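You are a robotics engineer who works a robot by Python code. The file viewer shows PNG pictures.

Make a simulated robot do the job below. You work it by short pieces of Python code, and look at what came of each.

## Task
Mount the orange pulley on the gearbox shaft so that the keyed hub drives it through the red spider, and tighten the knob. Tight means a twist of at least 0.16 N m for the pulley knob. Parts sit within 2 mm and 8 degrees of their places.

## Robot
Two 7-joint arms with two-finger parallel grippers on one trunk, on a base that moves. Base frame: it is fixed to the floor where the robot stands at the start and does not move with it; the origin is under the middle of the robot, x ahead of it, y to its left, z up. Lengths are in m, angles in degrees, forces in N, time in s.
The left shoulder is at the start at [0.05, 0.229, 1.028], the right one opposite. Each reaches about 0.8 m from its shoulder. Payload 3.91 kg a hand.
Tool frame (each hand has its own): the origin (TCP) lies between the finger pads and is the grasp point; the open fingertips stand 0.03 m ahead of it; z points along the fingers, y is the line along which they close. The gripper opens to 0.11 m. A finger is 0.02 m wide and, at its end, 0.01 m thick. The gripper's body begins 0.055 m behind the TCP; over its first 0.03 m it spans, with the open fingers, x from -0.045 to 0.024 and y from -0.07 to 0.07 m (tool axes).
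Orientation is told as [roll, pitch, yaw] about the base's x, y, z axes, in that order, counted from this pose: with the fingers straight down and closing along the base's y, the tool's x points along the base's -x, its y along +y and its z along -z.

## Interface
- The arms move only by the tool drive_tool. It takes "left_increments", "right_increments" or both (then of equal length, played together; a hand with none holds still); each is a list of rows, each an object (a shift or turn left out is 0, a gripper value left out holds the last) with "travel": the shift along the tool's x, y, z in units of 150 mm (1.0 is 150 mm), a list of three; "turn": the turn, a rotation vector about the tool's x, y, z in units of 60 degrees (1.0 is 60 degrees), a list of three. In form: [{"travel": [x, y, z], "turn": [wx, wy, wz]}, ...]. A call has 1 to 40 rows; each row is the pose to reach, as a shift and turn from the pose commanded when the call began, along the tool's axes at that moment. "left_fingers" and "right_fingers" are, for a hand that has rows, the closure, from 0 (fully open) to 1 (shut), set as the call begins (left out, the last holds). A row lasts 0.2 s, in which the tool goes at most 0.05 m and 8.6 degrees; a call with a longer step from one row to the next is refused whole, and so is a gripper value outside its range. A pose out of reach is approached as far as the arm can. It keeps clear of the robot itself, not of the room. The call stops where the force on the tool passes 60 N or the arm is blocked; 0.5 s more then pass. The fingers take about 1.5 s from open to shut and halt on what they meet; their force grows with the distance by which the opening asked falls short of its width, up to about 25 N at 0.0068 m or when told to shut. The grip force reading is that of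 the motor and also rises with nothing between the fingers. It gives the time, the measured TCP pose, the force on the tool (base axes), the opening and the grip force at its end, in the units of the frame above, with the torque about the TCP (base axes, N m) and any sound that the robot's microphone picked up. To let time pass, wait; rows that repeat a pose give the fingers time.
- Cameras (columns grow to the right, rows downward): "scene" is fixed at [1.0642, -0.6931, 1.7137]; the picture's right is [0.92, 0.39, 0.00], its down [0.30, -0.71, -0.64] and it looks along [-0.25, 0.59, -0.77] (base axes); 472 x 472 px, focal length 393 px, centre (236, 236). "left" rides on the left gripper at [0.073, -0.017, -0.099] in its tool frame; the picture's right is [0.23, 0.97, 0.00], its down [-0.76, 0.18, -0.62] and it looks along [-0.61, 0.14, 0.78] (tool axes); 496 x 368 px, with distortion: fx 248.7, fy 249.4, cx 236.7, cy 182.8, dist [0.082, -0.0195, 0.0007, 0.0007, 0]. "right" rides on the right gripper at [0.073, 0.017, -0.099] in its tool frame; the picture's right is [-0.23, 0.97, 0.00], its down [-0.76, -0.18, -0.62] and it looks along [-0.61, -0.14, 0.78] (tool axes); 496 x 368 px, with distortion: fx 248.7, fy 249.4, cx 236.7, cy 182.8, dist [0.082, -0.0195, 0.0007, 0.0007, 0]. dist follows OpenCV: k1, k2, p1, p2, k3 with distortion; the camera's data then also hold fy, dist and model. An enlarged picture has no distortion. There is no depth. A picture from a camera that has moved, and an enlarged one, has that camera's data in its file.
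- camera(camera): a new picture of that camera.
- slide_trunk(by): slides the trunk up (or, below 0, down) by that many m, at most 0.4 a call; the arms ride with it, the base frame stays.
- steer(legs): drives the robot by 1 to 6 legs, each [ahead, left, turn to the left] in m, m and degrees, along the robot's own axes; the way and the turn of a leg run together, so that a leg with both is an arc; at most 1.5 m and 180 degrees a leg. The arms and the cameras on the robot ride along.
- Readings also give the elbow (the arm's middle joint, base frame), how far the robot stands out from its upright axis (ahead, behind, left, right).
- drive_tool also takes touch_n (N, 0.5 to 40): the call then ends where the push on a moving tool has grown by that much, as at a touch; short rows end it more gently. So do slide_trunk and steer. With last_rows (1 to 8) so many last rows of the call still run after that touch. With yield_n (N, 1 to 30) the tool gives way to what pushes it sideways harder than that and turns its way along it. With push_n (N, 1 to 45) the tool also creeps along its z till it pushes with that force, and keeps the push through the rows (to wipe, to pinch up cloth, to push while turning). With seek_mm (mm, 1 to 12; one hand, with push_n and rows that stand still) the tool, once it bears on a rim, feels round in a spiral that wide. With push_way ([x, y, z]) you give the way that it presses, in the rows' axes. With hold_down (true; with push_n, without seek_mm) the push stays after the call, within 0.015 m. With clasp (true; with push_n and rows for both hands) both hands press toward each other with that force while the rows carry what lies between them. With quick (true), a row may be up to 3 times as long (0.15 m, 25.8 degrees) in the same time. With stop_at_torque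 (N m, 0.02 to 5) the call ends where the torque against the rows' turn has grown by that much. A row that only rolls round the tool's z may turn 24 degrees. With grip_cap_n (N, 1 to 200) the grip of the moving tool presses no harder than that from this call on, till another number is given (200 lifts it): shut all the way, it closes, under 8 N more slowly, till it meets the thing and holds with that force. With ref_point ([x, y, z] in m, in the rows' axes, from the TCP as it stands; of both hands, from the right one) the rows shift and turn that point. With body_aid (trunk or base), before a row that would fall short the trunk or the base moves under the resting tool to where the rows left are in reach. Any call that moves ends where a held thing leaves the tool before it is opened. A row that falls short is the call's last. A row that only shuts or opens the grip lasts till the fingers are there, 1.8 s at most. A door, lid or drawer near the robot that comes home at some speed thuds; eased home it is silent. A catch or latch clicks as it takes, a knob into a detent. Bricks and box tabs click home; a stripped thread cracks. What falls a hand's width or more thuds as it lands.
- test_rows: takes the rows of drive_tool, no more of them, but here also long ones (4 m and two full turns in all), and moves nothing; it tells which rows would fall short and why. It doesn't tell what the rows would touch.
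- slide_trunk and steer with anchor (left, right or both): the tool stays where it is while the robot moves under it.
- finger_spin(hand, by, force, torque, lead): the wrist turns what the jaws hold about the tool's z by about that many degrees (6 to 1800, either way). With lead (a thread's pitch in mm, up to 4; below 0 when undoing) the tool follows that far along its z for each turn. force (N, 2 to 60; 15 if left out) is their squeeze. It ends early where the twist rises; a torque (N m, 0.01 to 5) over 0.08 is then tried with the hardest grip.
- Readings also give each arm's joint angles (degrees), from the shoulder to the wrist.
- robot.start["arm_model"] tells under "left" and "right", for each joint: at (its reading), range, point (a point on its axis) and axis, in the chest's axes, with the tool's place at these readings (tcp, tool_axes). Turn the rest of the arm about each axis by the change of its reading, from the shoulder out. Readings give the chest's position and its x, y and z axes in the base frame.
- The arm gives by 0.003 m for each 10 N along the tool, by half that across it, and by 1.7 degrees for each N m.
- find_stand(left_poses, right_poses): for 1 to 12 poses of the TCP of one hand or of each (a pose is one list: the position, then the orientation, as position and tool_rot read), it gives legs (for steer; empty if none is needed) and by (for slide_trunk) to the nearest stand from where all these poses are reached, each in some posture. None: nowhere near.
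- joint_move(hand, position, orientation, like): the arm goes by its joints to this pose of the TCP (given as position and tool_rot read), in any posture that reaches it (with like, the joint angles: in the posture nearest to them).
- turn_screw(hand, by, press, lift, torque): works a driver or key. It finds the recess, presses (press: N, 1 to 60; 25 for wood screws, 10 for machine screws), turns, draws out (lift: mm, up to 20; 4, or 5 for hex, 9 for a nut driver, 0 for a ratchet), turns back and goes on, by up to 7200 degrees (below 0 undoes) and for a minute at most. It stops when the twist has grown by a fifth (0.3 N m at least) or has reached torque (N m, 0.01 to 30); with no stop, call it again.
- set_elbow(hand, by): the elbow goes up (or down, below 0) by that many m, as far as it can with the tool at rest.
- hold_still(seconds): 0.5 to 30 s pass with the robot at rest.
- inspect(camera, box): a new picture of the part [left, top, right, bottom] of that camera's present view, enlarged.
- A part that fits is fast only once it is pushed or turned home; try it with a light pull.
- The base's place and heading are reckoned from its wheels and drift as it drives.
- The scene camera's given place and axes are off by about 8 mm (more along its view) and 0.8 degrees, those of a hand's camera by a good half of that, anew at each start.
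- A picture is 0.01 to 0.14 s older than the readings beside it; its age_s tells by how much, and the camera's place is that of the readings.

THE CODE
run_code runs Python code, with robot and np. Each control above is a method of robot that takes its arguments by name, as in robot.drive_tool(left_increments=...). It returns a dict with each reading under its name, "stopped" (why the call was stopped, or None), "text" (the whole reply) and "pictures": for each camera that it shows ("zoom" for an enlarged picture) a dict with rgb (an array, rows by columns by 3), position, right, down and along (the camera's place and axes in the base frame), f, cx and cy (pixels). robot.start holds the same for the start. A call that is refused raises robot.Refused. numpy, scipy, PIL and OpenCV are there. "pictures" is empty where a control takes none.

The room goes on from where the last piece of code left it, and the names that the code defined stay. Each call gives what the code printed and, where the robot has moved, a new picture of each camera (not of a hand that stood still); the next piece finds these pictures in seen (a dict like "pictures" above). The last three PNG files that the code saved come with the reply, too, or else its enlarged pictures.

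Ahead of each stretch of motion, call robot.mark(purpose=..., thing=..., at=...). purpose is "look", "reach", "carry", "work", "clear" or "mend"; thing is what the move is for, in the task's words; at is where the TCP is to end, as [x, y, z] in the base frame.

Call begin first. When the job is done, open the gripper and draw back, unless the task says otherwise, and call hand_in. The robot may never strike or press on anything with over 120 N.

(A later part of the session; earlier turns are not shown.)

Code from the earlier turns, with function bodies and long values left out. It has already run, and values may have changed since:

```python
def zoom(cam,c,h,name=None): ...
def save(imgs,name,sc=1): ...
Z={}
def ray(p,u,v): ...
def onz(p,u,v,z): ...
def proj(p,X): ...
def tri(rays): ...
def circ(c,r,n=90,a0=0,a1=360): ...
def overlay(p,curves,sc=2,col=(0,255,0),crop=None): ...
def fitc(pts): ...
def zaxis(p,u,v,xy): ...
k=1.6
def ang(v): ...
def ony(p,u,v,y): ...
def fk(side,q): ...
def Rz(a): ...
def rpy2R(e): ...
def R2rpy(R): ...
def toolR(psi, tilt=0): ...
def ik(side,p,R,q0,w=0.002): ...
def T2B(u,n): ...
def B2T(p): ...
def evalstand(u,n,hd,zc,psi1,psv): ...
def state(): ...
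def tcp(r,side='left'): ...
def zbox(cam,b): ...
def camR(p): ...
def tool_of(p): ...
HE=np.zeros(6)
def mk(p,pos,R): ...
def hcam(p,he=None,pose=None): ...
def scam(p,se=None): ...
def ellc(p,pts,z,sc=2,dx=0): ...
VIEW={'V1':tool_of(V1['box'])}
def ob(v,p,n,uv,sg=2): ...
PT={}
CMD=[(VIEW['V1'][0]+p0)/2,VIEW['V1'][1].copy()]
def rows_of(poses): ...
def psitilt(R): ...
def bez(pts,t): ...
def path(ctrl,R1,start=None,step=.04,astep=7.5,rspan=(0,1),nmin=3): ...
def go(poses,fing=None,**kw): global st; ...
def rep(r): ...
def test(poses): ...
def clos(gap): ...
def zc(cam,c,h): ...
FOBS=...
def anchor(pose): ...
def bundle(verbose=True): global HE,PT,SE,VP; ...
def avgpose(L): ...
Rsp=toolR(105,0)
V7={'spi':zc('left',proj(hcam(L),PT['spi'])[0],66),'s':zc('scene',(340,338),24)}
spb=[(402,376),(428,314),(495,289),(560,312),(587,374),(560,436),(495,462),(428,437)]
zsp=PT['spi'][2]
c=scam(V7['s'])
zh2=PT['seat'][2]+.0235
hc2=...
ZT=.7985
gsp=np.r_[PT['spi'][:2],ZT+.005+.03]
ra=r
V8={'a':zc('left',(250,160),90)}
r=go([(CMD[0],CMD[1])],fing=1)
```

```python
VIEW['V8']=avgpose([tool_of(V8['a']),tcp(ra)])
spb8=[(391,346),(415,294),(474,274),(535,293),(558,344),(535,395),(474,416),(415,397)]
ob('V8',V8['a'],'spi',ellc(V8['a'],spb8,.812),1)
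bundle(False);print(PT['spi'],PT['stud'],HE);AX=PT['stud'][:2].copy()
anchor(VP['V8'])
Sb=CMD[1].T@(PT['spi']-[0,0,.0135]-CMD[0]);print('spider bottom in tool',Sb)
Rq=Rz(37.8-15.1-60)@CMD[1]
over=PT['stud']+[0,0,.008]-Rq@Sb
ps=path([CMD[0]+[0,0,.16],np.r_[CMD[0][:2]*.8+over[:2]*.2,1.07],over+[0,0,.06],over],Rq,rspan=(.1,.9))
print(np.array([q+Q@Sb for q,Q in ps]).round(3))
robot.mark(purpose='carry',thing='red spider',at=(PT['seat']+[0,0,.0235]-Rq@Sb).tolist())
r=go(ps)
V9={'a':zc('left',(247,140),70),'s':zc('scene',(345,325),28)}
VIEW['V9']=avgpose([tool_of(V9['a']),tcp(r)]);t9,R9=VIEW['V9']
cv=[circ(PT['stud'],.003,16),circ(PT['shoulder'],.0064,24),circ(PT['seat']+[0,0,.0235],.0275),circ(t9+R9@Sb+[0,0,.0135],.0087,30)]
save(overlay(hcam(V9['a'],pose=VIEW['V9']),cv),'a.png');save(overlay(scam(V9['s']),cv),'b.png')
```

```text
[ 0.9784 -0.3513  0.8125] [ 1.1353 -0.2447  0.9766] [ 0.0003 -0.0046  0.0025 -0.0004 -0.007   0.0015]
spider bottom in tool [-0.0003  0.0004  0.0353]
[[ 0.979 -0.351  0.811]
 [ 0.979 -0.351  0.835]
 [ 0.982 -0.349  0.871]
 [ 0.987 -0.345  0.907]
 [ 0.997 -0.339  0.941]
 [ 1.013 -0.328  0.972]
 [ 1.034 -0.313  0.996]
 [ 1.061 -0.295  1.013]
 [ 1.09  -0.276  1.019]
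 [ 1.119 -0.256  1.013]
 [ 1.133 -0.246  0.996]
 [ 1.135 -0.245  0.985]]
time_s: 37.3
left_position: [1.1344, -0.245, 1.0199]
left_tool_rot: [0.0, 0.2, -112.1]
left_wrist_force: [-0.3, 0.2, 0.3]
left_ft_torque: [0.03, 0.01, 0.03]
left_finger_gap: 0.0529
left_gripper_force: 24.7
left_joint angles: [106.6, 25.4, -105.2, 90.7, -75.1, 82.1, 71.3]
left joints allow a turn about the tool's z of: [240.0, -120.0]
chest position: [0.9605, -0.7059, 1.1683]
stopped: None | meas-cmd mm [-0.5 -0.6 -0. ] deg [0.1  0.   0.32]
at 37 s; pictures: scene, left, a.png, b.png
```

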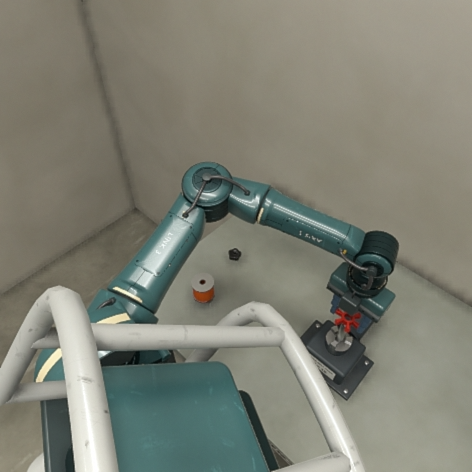

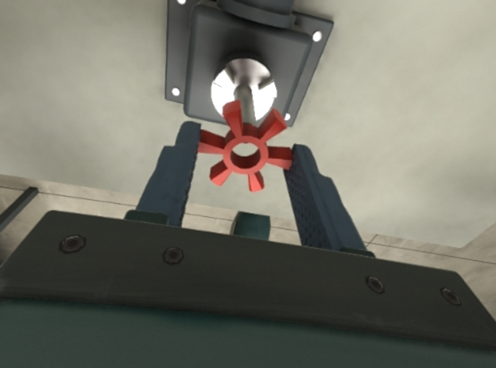

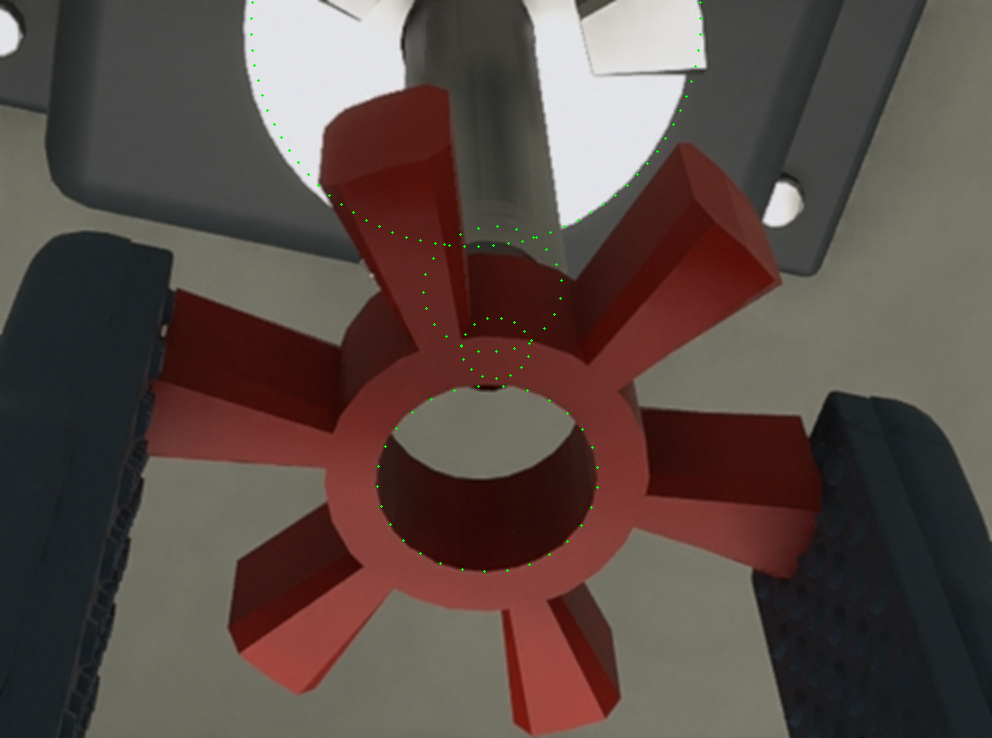

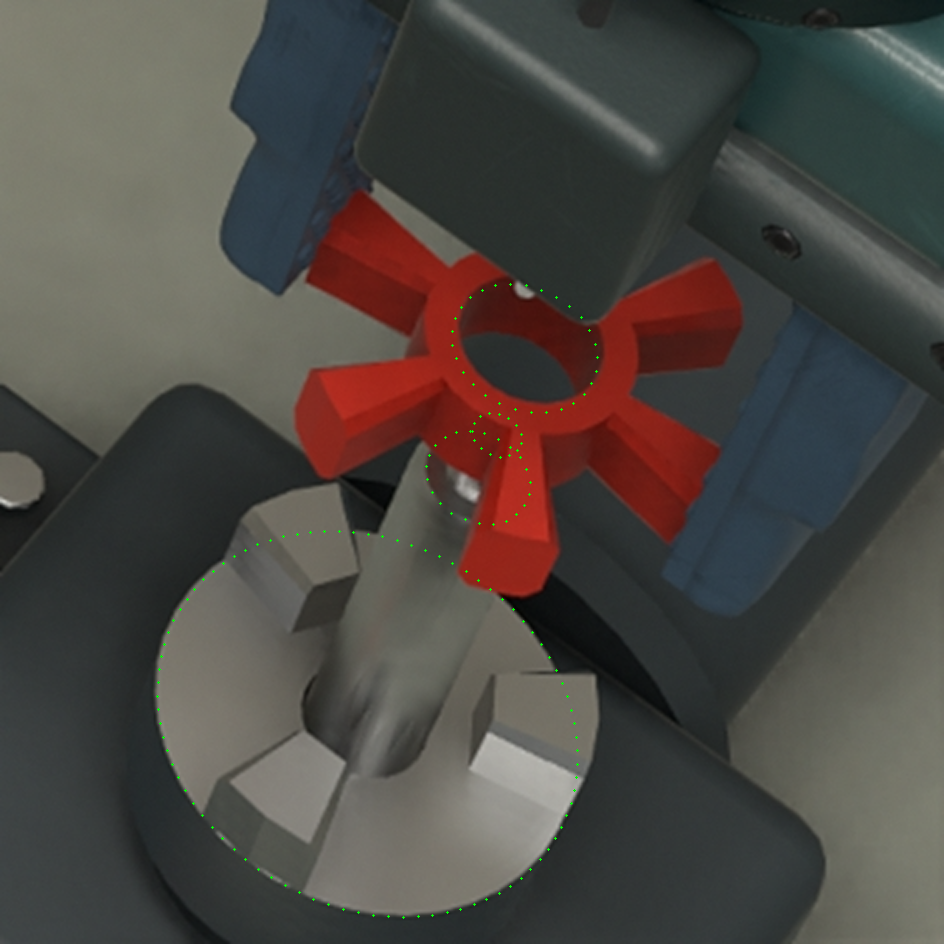

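```python
sb9=[(459,330),(475,296),(503,282),(590,322),(606,355),(585,394),(540,403),(485,378)]
FOBS.append(('S','V9',V9['s'],tuple(Sb-[0,0,.0135]),ellc(V9['s'],sb9,.985),1.5))
V9['b']=zc('left',(247,60),90)
c=hcam(V9['b'],pose=VIEW['V9'])
def blob(p,uv,rad=16):
    g=p['rgb'].astype(float).mean(2);u,v=int(uv[0]),int(uv[1]);w=g[max(v-rad,0):v+rad+1,max(u-rad,0):u+rad+1];m=w>(w.max()+np.median(w))/2
    y,x=np.nonzero(m);return np.array([x.mean()+max(u-rad,0)+.5,y.mean()+max(v-rad,0)+.5])
for n in('b1','b3'):
    uv=proj(c,PT[n])[0];b=blob(V9['b'],uv,20);print(n,uv,b);ob('V9',V9['b'],n,b,1)
bundle()
t9,R9=VP['V9'];print('spider',t9+R9@Sb,'cmd',CMD[0]+CMD[1]@Sb,psitilt(R9))
c=scam(V9['s']);z=(t9+R9@Sb)[2]+.0135;cc=fitc([onz(c,u/2,v/2,z) for u,v in sb9]);print(cc)
for a,b in[((316,368),(333,417)),((494,533),(552,538)),((712,258),(739,305))]: print(ang((onz(c,a[0]/2,a[1]/2,z)+onz(c,b[0]/2,b[1]/2,z))[:2]/2-cc[0])%60)
```

```text
b1 [ 52.8844 242.7806] [ 52.4135 244.7076]
b3 [442.0199  95.3176] [437.5909  99.738 ]
cost 38.935760075767156 n 82
HE [ 0.0002 -0.0047  0.0024 -0.0009 -0.0063  0.0017] [0.0003 0.0003 0.0003 0.0014 0.0015 0.0015]
SE [-0.0061 -0.0059  0.0013  0.0109 -0.0026 -0.0303] [0.0013 0.0017 0.0015 0.0017 0.0013 0.0016]
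dv [[ 0.     -0.0005 -0.0005 -0.001   0.0001  0.0005]
 [-0.      0.0004  0.0001 -0.0003 -0.     -0.0003]
 [-0.0001 -0.0006  0.0001 -0.0001  0.     -0.    ]
 [-0.     -0.0007  0.0001 -0.0011 -0.0001  0.0002]
 [ 0.0001 -0.      0.0001 -0.0005 -0.0002  0.    ]
 [-0.0002  0.0006 -0.      0.0003  0.0002  0.0009]
 [-0.0002  0.0003 -0.0002  0.0001  0.      0.    ]
 [ 0.0004  0.0006  0.0004  0.0007 -0.0005  0.0001]]
b1 [ 1.0521 -0.2604  0.8108] [0.0004 0.0003 0.0006]
b3 [ 1.2173 -0.2299  0.8109] [0.0005 0.0005 0.0007]
b4 [ 1.0858 -0.1768  0.8109] [0.0004 0.0004 0.0006]
hub [1.0053 0.0224 0.8208] [0.0004 0.0004 0.0009]
j1 [0.9804 0.0108 0.8208] [0.0004 0.0004 0.0009]
j2 [ 1.0152 -0.0031  0.8208] [0.0004 0.0004 0.0009]
knob [ 0.8075 -0.0428  0.8191] [0.0018 0.0021 0.0039]
kw1 [0.9941 0.0177 0.8208] [0.0004 0.0004 0.0009]
seat [ 1.1351 -0.2449  0.8747] [0.0004 0.0003 0.001 ]
shoulder [ 1.1352 -0.2449  0.9655] [0.0004 0.0003 0.0009]
spi [ 0.9783 -0.3514  0.8125] [0.0004 0.0004 0.0007]
stud [ 1.1351 -0.2449  0.9765] [0.0003 0.0003 0.0008]
big []
spider [ 1.1344 -0.2442  0.9847] cmd [ 1.1353 -0.2447  0.9846] (np.float64(67.87432646801821), np.float64(0.22478335581800252))
(array([ 1.1344, -0.2442]), np.float64(0.008465839263061253))
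35.77205903440307
38.19067221122076
39.39187733475253
at 37 s; pictures: 084_zoom.png
```

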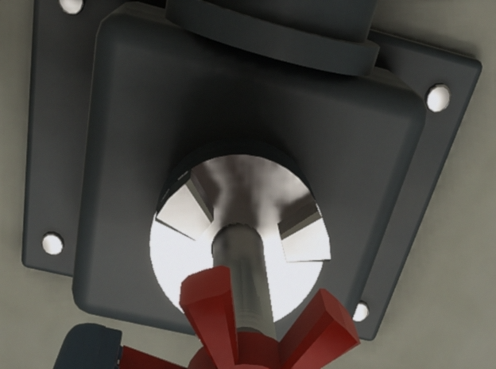

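```python
AX=PT['stud'][:2].copy()
def descend(pose,Bt,zend,dyaw=0,step=.005):
    t,R=pose;b=t+R@Bt
    zz=list(np.arange(b[2]-step,zend+.004,-step))+[zend+.003,zend+.002,zend+.001,zend];out=[]
    for i,z in enumerate(zz):
        w=min(1,(i+1)/2);Q=Rz(dyaw*w)@R;out.append((np.r_[(1-w)*b[:2]+w*AX,z]-Q@Bt,Q))
    return out
anchor(VP['V9']);ps=descend(VP['V9'],Sb,.8965)
robot.mark(purpose='carry',thing='red spider',at=ps[-1][0].tolist())
r=go(ps,touch_n=10)
t,Q=tcp(r);print('spider bottom',t+Q@Sb)
V10={'a':zc('left',(247,150),80),'s':zc('scene',(340,338),22)}
VIEW10=avgpose([tool_of(V10['a']),tcp(r)]);print(VIEW10[0])
cv=[circ(PT['stud'],.003,16),circ(PT['seat']+[0,0,.0235],.0275),circ(PT['seat']+[0,0,.037],.0269)]
save(overlay(hcam(V10['a'],pose=VIEW10),cv),'a.png');save(overlay(scam(V10['s']),cv),'b.png')
```

```text
time_s: 41.5
left_position: [1.1347, -0.245, 0.9437]
left_tool_rot: [0.0, 0.2, -112.1]
left_wrist_force: [-0.7, -0.6, 2.2]
left_ft_torque: [0.0, 0.06, -0.02]
left_finger_gap: 0.0529
left_gripper_force: 25.1
left_joint angles: [99.1, 24.4, -108.8, 90.7, -81.8, 74.9, 72.9]
left joints allow a turn about the tool's z of: [240.0, -100.0]
chest position: [0.9604, -0.7061, 1.1681]
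stopped in row 18 (left hand): the force on the tool changed by as much as was asked; the commanded pose now lies on the row's line, as far along as the tool got
stopped: stopped in row 18 (left hand): the force on the tool changed by as much as was asked; the commanded pose now lies on the row's line, as far along as the tool got | meas-cmd mm [-0.1 -0.4 11.9] deg [-0.01  0.03  0.03]
spider bottom [ 1.135  -0.2453  0.9084]
[ 1.1354 -0.2453  0.9436]
at 41 s; pictures: scene, left, a.png, b.png
```

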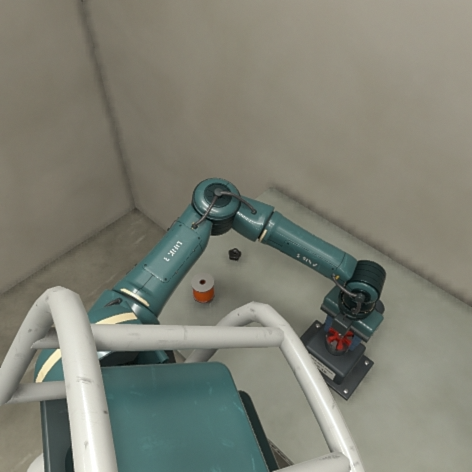

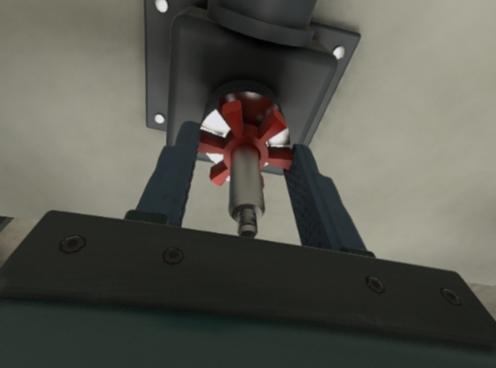

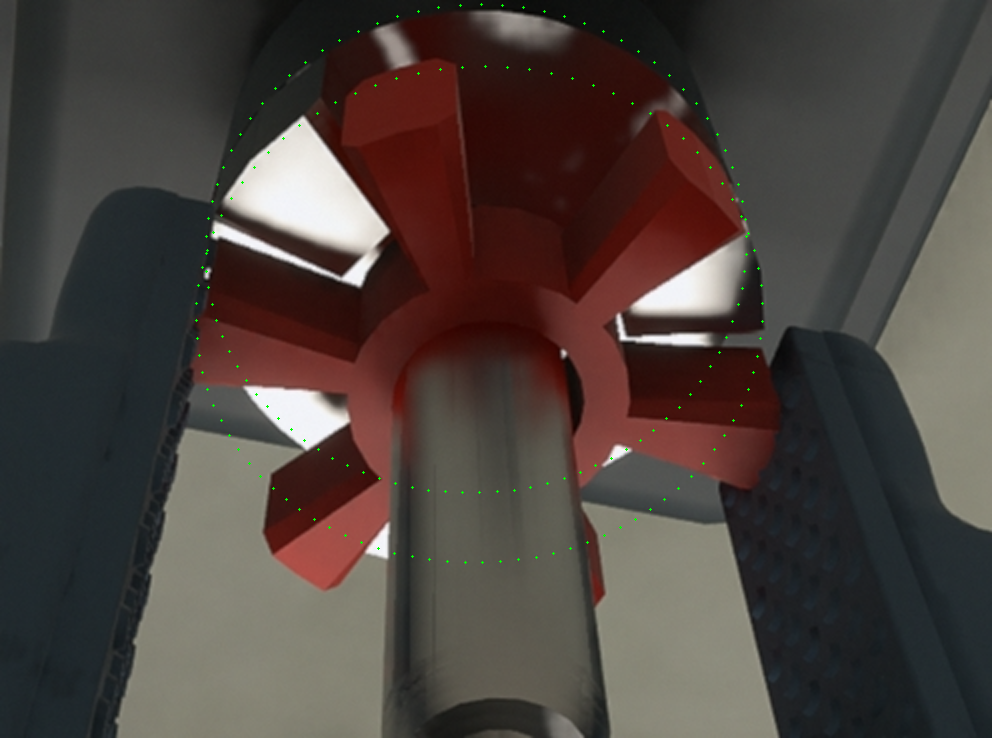

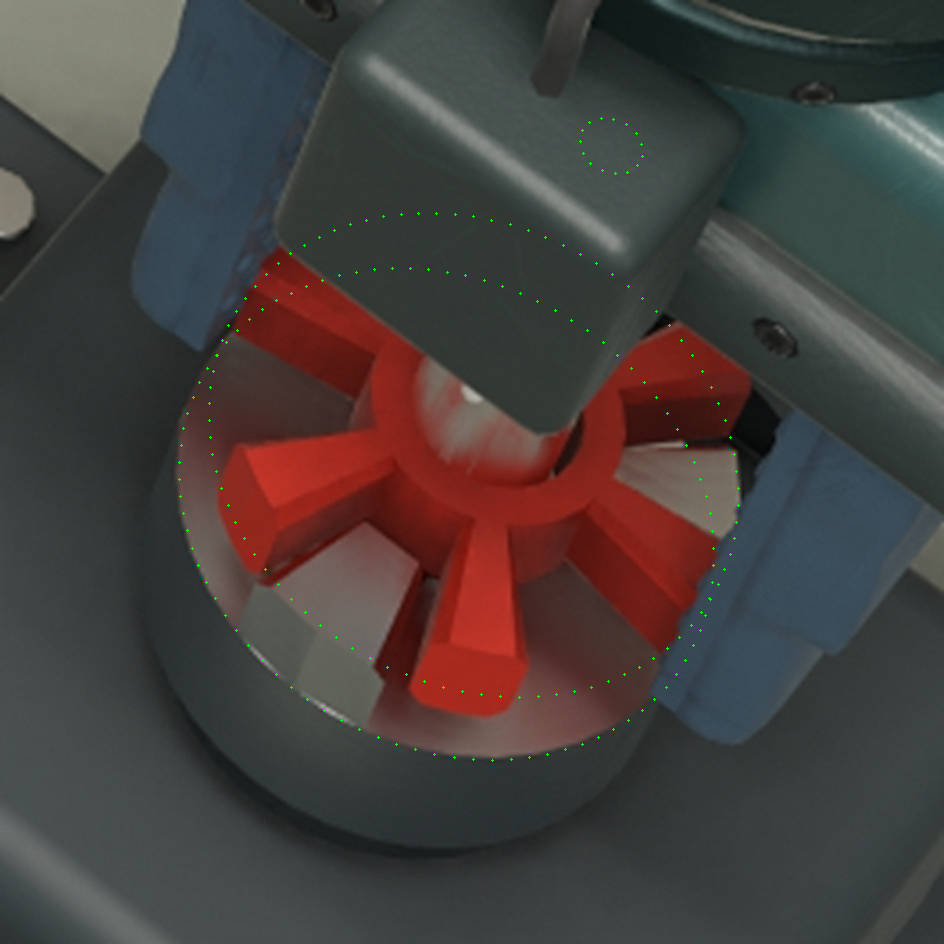

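```python
VIEW['V10']=VIEW10
V10['b']=zc('left',(247,75),100);c=hcam(V10['b'],pose=VIEW10)
for n in('b1','b3'):
    uv=proj(c,PT[n])[0];b=blob(V10['b'],uv,22);print(n,uv,b);ob('V10',V10['b'],n,b,1.5)
bundle(False);t,Q=VP['V10'];print('tcp',t,'tips z',t[2]-.03,'spider bottom',t+Q@Sb,'axis',PT['stud'],PT['seat'])
c=hcam(V10['a'],pose=VP['V10']);cs=scam(V7['s'])
for a,b in[((316,259),(213,222)),((387,346),(342,277)),((413,230),(303,117)),((439,333),(390,232)),((709,555),(764,329))]:
    X,e=tri([ray(cs,a[0]/2,a[1]/2),ray(c,b[0]/2,b[1]/2)]);print(X,Q.T@(X-t),round(e[0],4))
V10['l']=zc('left',(210,135),28);V10['r']=zc('left',(287,150),28);V10['s2']=zc('scene',(337,346),10)
save([V10['l'],V10['r']],'a.png',2);save(V10['s2'],'b.png',2)
```

```text
b1 [ 30.31   285.9548] [ 31.1364 288.1222]
b3 [471.7702 127.8761] [472.6629 129.6426]
tcp [ 1.1353 -0.245   0.9434] tips z 0.9133877946297054 spider bottom [ 1.1356 -0.2453  0.9081] axis [ 1.1351 -0.245   0.9766] [ 1.1351 -0.245   0.8747]
[ 1.1134 -0.228   0.9123] [ 0.0074 -0.0267  0.0311] 0.0003
[ 1.1235 -0.2355  0.9117] [ 0.0042 -0.0145  0.0317] 0.0
[ 1.1232 -0.2199  0.9115] [ 0.0185 -0.0207  0.0319] 0.0001
[ 1.1286 -0.2318  0.9116] [ 0.0096 -0.0111  0.0318] 0.0
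[ 1.1621 -0.2475  0.9112] [0.0077 0.0258 0.0322] 0.0001
at 41 s; pictures: a.png, b.png
```

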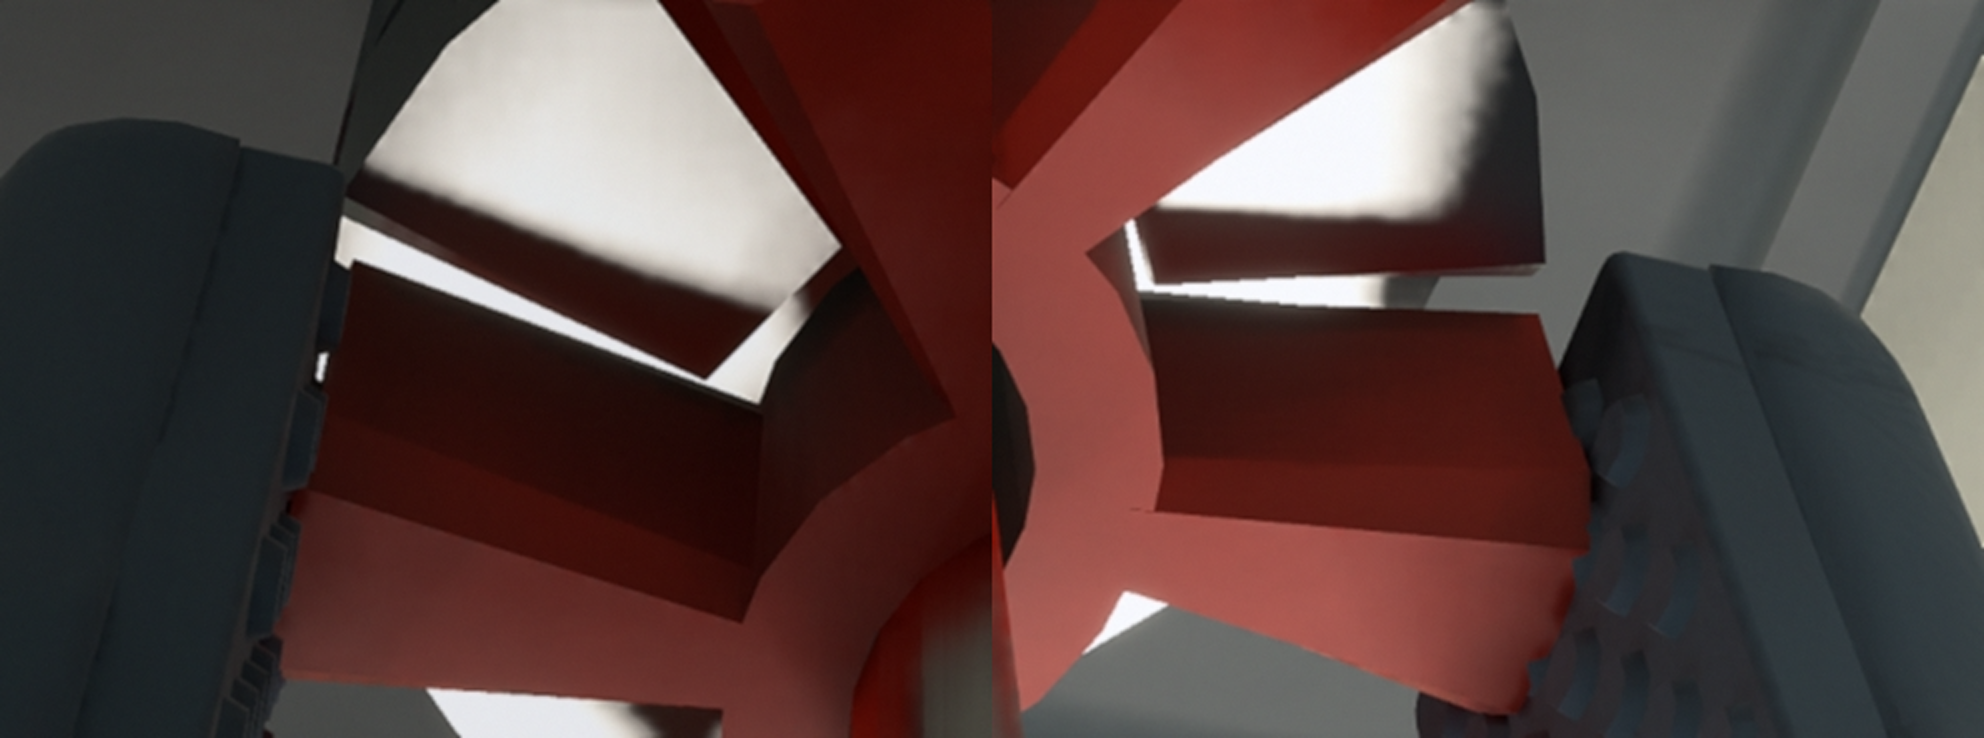

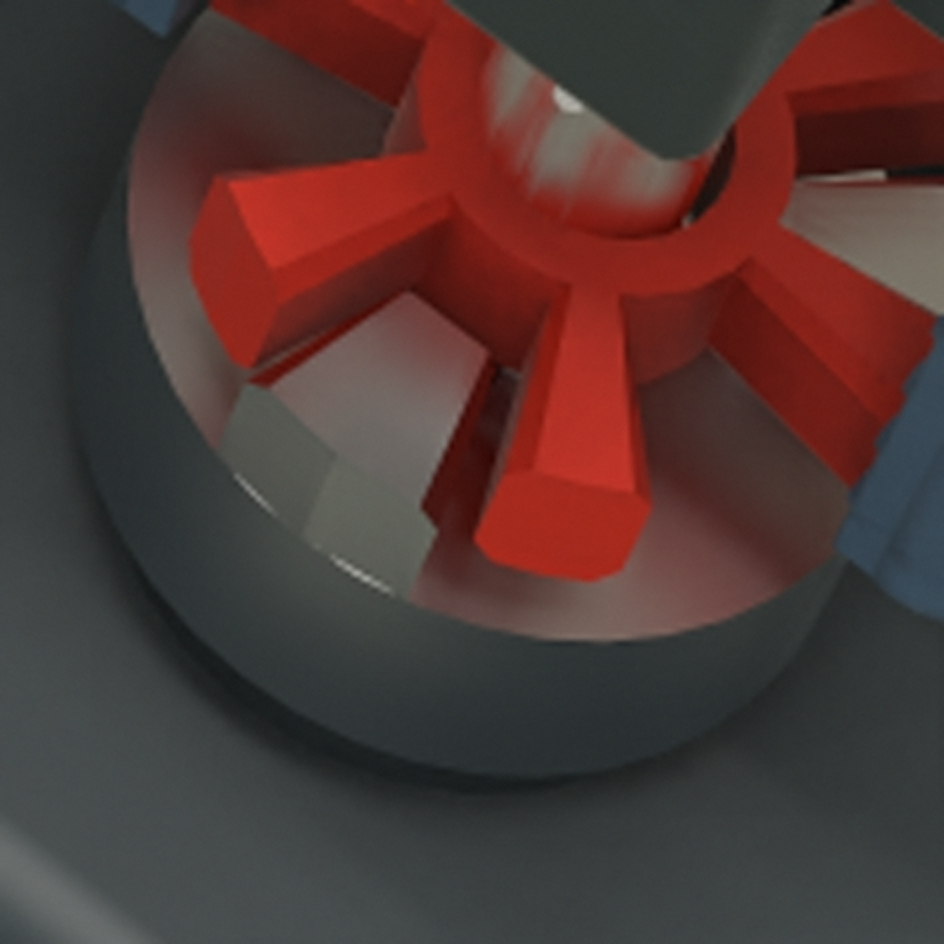

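```python
anchor(VP['V10'])
robot.mark(purpose='clear',thing='red spider',at=CMD[0].tolist())
r=go([(CMD[0],CMD[1])],fing=clos(.084))
V11={'a':zc('left',(247,140),80),'s':zc('scene',(339,342),16)}
cv=[circ(PT['seat']+[0,0,.0238],.0275),circ(PT['seat']+[0,0,.0373],.0269)]
save(overlay(hcam(V11['a'],pose=VP['V10']),cv),'a.png');save(overlay(scam(V11['s']),cv),'b.png')
```

```text
time_s: 42.2
left_position: [1.1355, -0.2456, 0.9424]
left_tool_rot: [0.0, 0.2, -112.1]
left_wrist_force: [0.6, 0.1, 0.3]
left_mean force: [0.31, -0.13, 0.49]
left_ft_torque: [0.03, -0.04, 0.01]
left_finger_gap: 0.0836
left_gripper_force: 0.0
left_joint angles: [99.0, 24.4, -108.9, 90.7, -81.9, 74.8, 72.9]
left joints allow a turn about the tool's z of: [240.0, -100.0]
chest position: [0.9604, -0.706, 1.1682]
stopped: None | meas-cmd mm [ 0.2 -0.6 -1. ] deg [-0.    0.02  0.05]
at 42 s; pictures: scene, left, a.png, b.png
```

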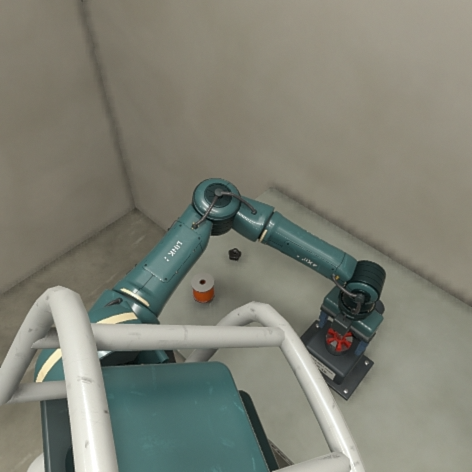

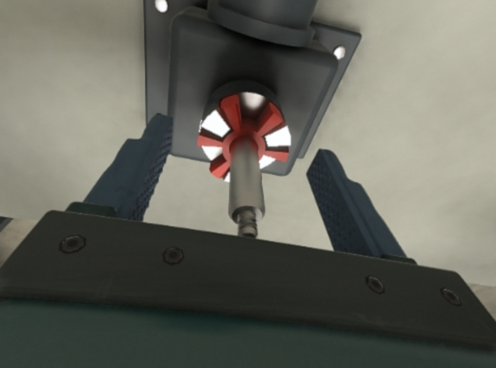

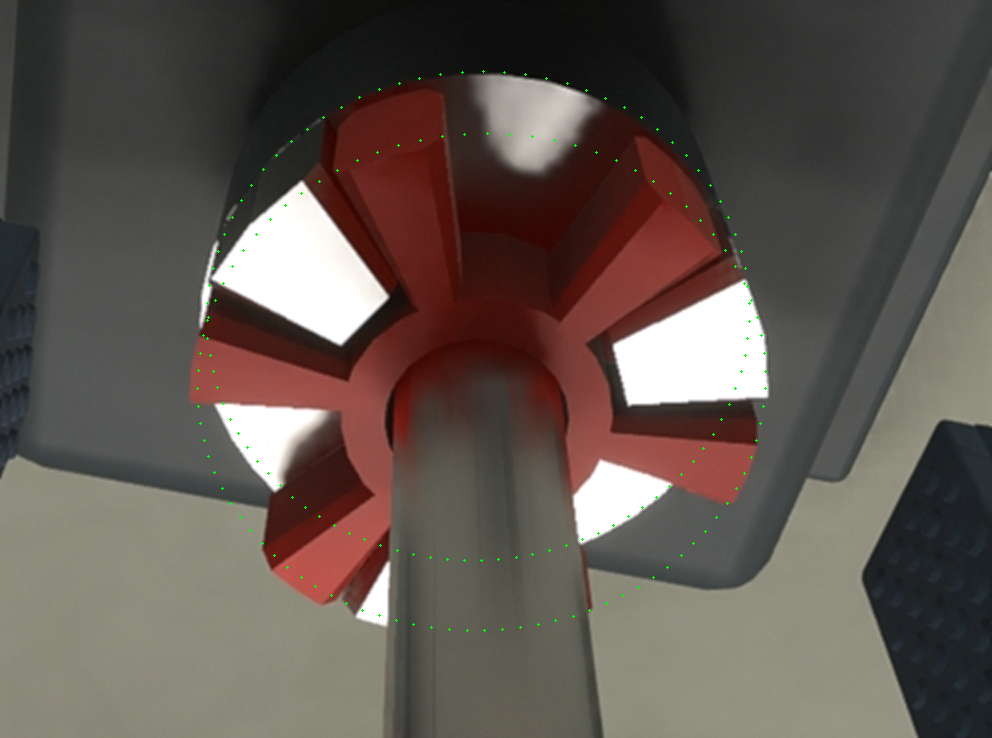

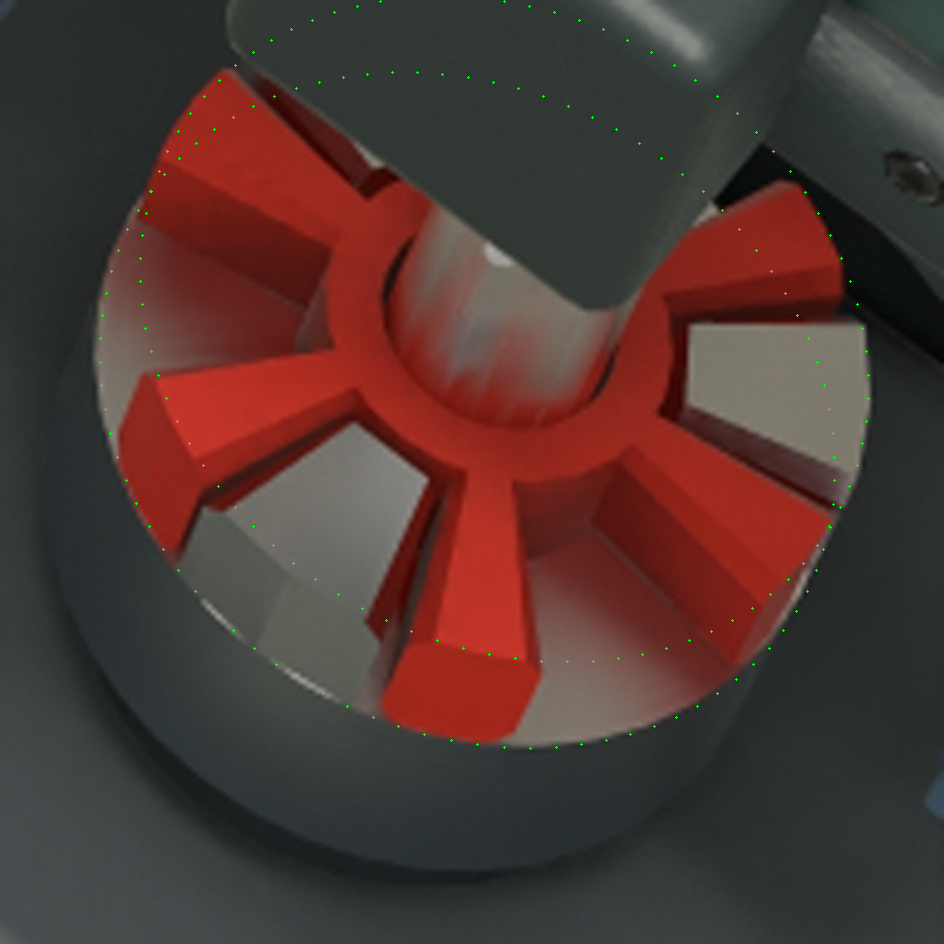

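```python
c=scam(Z['pul2']);c0=scam(Z['pulley'])
fl=[(112,520),(160,625),(220,700),(320,752),(445,771),(560,755),(646,722),(768,610),(810,520)]
for h in(.013,.014): 
    pc,pr=fitc([onz(c,u/2,v/2,ZT+h) for u,v in fl]);print(h,pc,pr)
pc,pr=fitc([onz(c,u/2,v/2,ZT+.013) for u,v in fl])
for u,v in[(667,768),(722,720),(765,660),(197,712)]:
    d=onz(c,u/2,v/2,ZT)[:2]-pc;print(ang(d),np.linalg.norm(d))
ptop=[(173,240),(230,355),(360,408),(500,360),(567,235),(510,125),(380,82),(240,120)]
for h in(.066,.068,.07): print('top',h,fitc([onz(c0,u/k,v/k,ZT+h) for u,v in ptop]))
c=scam(V11['s']);z=.9125
for a,b in[((158,377),(200,459)),((442,642),(527,659)),((830,514),(767,604)),((798,188),(838,264)),((222,70),(162,157))]:
    print(ang((onz(c,a[0]/2,a[1]/2,z)+onz(c,b[0]/2,b[1]/2,z))[:2]/2-AX)%60,end=' ')
```

```text
0.013 [ 0.778  -0.1965] 0.02958095139320718
0.014 [ 0.7783 -0.197 ] 0.02954821487395123
-30.010052884825363 0.02752249705158902
-16.61924777917968 0.027429196389601777
-2.477867980186377 0.027372448636454317
-123.0743306059133 0.02759904657490797
top 0.066 (array([ 0.7768, -0.1944]), np.float64(0.029489580452076714))
top 0.068 (array([ 0.7775, -0.1956]), np.float64(0.029420242727784745))
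top 0.07 (array([ 0.7781, -0.1968]), np.float64(0.029350905003480966))
38.51290297267553 38.12479920858331 35.00000900211968 38.03878961826513 42.359026598032045
at 42 s; pictures: none, as the robot has not moved
```

```python
PUc=pc.copy();Rp=toolR(103.5);gpu=np.r_[PUc,ZT+.011+.03];pre=gpu+[0,0,.075]
ps=path([CMD[0]+[0,0,.13],CMD[0]+[0,0,.15],np.r_[.95,-.22,1.04],pre+[0,0,.11],pre],Rp,rspan=(.15,.9))
print(np.array([q for q,Q in ps]).round(3));test(ps+[(gpu,Rp)])
robot.mark(purpose='reach',thing='orange pulley',at=gpu.tolist())
r=go(ps)
L=robot.camera(camera='left')['pictures']['left']
V12={'a':zc('left',proj(hcam(L),np.r_[PUc,ZT+.05])[0],104),'j':zc('left',proj(hcam(L),np.r_[PUc,ZT+.008]+.027*Rp[:,0])[0],44),'s':zc('scene',(340,338),20)}
VIEW['V12']=avgpose([tool_of(L),tcp(r)])
cv=[circ(np.r_[PUc,ZT+.0695],.0295),circ(np.r_[PUc,ZT+.013],.0295),circ(np.r_[PUc,ZT],.0275,3,103.5-13.6,103.5+13.6)]
save([overlay(hcam(V12[n],pose=VIEW['V12']),cv) for n in'aj'],'a.png');save(V12['s'],'b.png',2)
```

```text
[[ 1.135 -0.245  0.956]
 [ 1.135 -0.245  0.982]
 [ 1.129 -0.244  1.021]
 [ 1.105 -0.241  1.049]
 [ 1.067 -0.236  1.057]
 [ 1.029 -0.231  1.055]
 [ 0.991 -0.225  1.049]
 [ 0.953 -0.22   1.041]
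 [ 0.916 -0.215  1.03 ]
 [ 0.88  -0.21   1.018]
 [ 0.845 -0.206  1.002]
 [ 0.813 -0.201  0.981]
 [ 0.787 -0.198  0.952]
 [ 0.779 -0.197  0.927]
 [ 0.778 -0.196  0.914]]
16 every row is in reach
time_s: 45.6
left_position: [0.7787, -0.196, 0.9114]
left_tool_rot: [0.1, -0.4, -76.8]
left_wrist_force: [-0.1, 0.0, 0.5]
left_ft_torque: [-0.01, 0.0, -0.01]
left_finger_gap: 0.0836
left_gripper_force: 0.0
left_joint angles: [102.4, 89.4, -115.2, 116.4, -95.3, 78.5, 71.8]
left joints allow a turn about the tool's z of: [240.0, -100.0]
chest position: [0.9604, -0.7059, 1.1678]
stopped: None | meas-cmd mm [ 0.7  0.5 -3.1] deg [-0.37 -0.19 -0.3 ]
at 46 s; pictures: scene, left, a.png, b.png
```

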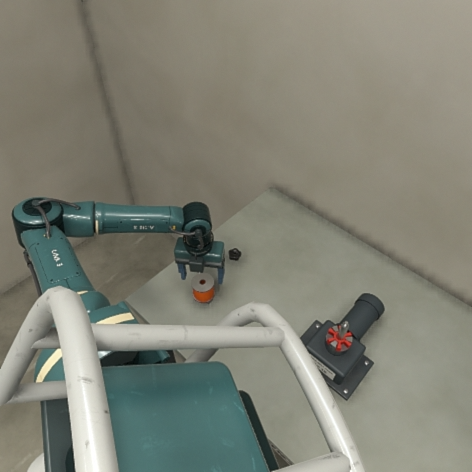

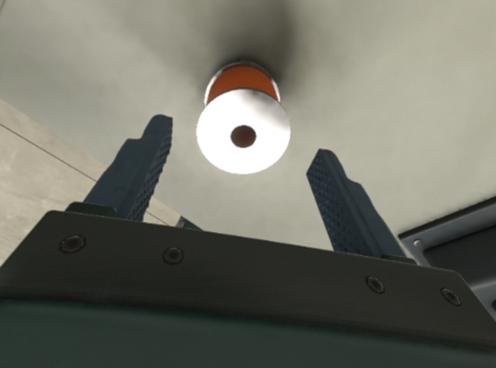

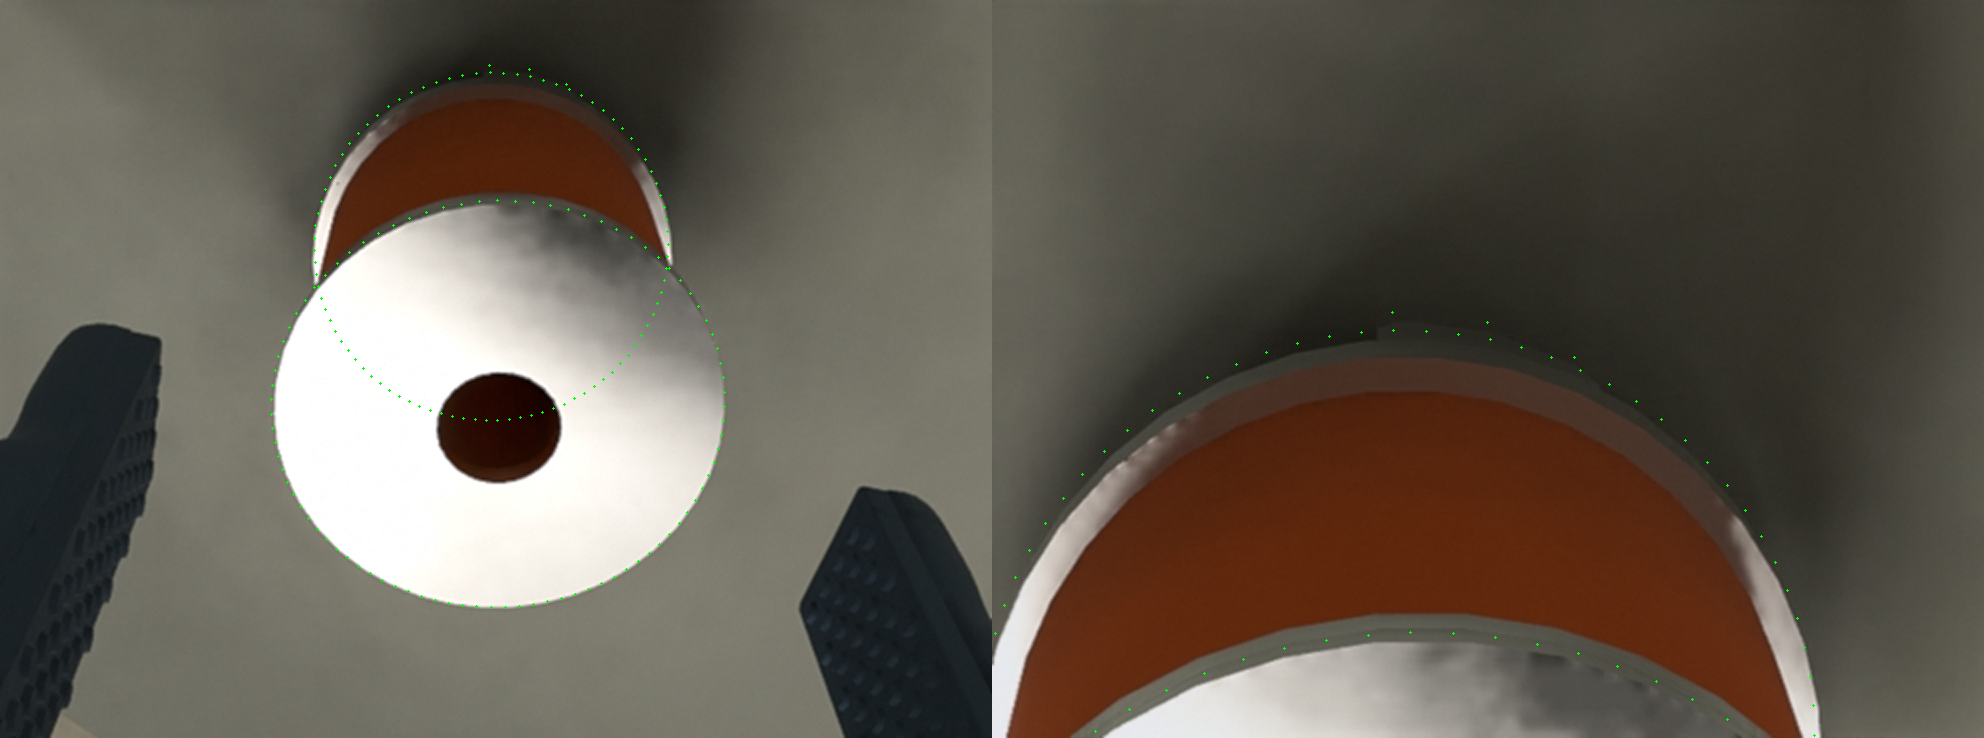

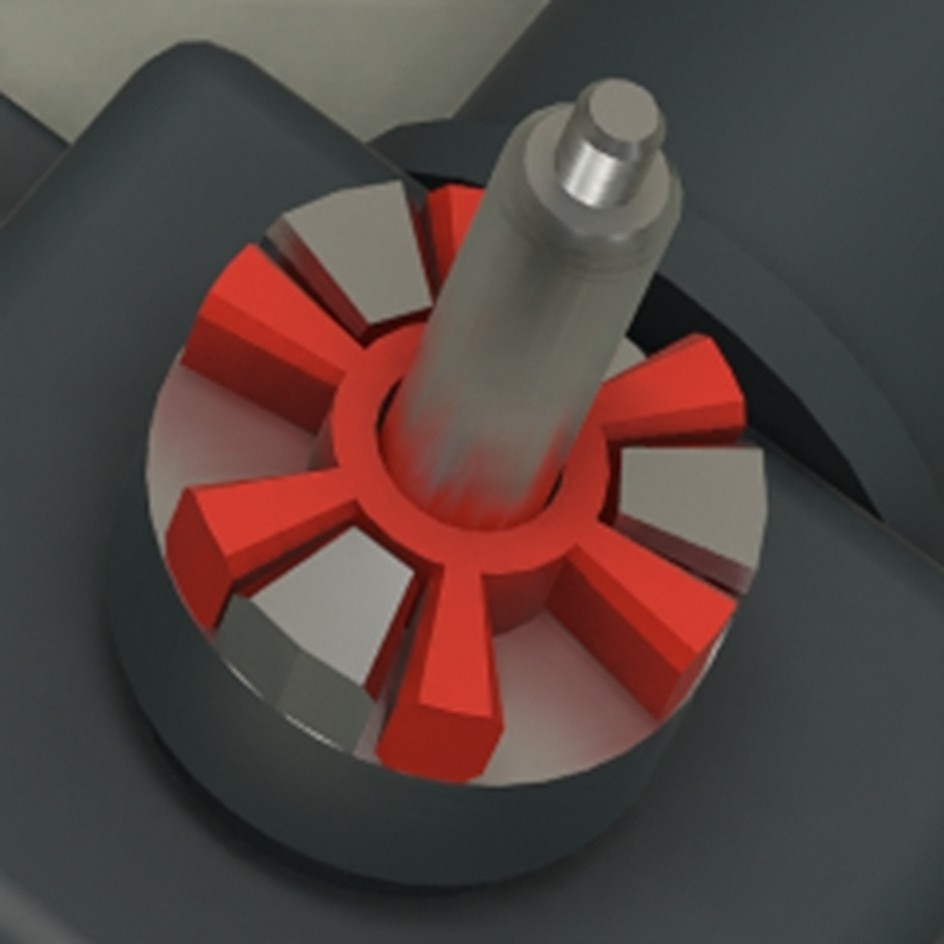

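```python
pb=[(437,428),(455,388),(499,372),(543,388),(561,427),(543,467),(499,483),(455,467)]
ob('V12',V12['a'],'pul',ellc(V12['a'],pb,.868),.7)
ob('S',Z['pulley'],'pul',ellc(Z['pulley'],ptop,.853,sc=k),1)
bundle(False);print(PT['pul']);PUc=PT['pul'][:2].copy();AX=PT['stud'][:2].copy()
anchor(VP['V12']);gpu=np.r_[PUc,ZT+.011+.03]
robot.mark(purpose='reach',thing='orange pulley',at=gpu.tolist())
r=go(path([gpu],Rp,step=.025));ra=r
V13={'a':zc('left',(250,190),140)}
r=go([(CMD[0],CMD[1])],fing=1)
V13['b']=zc('left',(250,190),140);V13['j']=zc('left',(252,125),56);V13['s']=zc('scene',(204,290),22)
VIEW['V13']=avgpose([tool_of(V13['a']),tcp(ra),tool_of(V13['b']),tcp(r)])
cv=[circ(PT['pul'],.0295),circ(np.r_[PUc,ZT+.013],.0295),circ(np.r_[PUc,ZT],.0275,3,103.5-13.6,103.5+13.6)]
save([overlay(hcam(V13[n],pose=VIEW['V13']),cv) for n in'ab'],'a.png');save(overlay(hcam(V13['j'],pose=VIEW['V13']),cv),'b.png');save(overlay(scam(V13['s']),cv),'c.png')
```

```text
[ 0.7781 -0.1965  0.8682]
time_s: 47.1
left_position: [0.7782, -0.1968, 0.8375]
left_tool_rot: [0.1, 0.0, -76.2]
left_wrist_force: [-0.8, -0.6, -0.3]
left_ft_torque: [0.0, -0.04, 0.01]
left_finger_gap: 0.0836
left_gripper_force: 0.0
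left_joint angles: [92.8, 84.5, -120.1, 112.0, -100.7, 64.6, 74.7]
left joints allow a turn about the tool's z of: [240.0, -90.0]
chest position: [0.9604, -0.706, 1.1678]
stopped: None | meas-cmd mm [ 0.1 -0.3 -2. ] deg [ 0.02 -0.1   0.3 ]
time_s: 48.2
left_position: [0.779, -0.1969, 0.8387]
left_tool_rot: [0.1, 0.0, -76.3]
left_wrist_force: [-0.1, 0.0, 0.5]
left_mean force: [0.12, -0.11, 0.17]
left_ft_torque: [-0.01, -0.02, -0.02]
left_finger_gap: 0.0587
left_gripper_force: 24.9
left_joint angles: [92.8, 84.6, -120.0, 112.0, -100.7, 64.7, 74.6]
left joints allow a turn about the tool's z of: [240.0, -90.0]
chest position: [0.9604, -0.706, 1.1678]
stopped: None | meas-cmd mm [ 0.9 -0.4 -0.8] deg [ 0.02 -0.1   0.2 ]
at 48 s; pictures: scene, left, a.png, b.png, c.png
```

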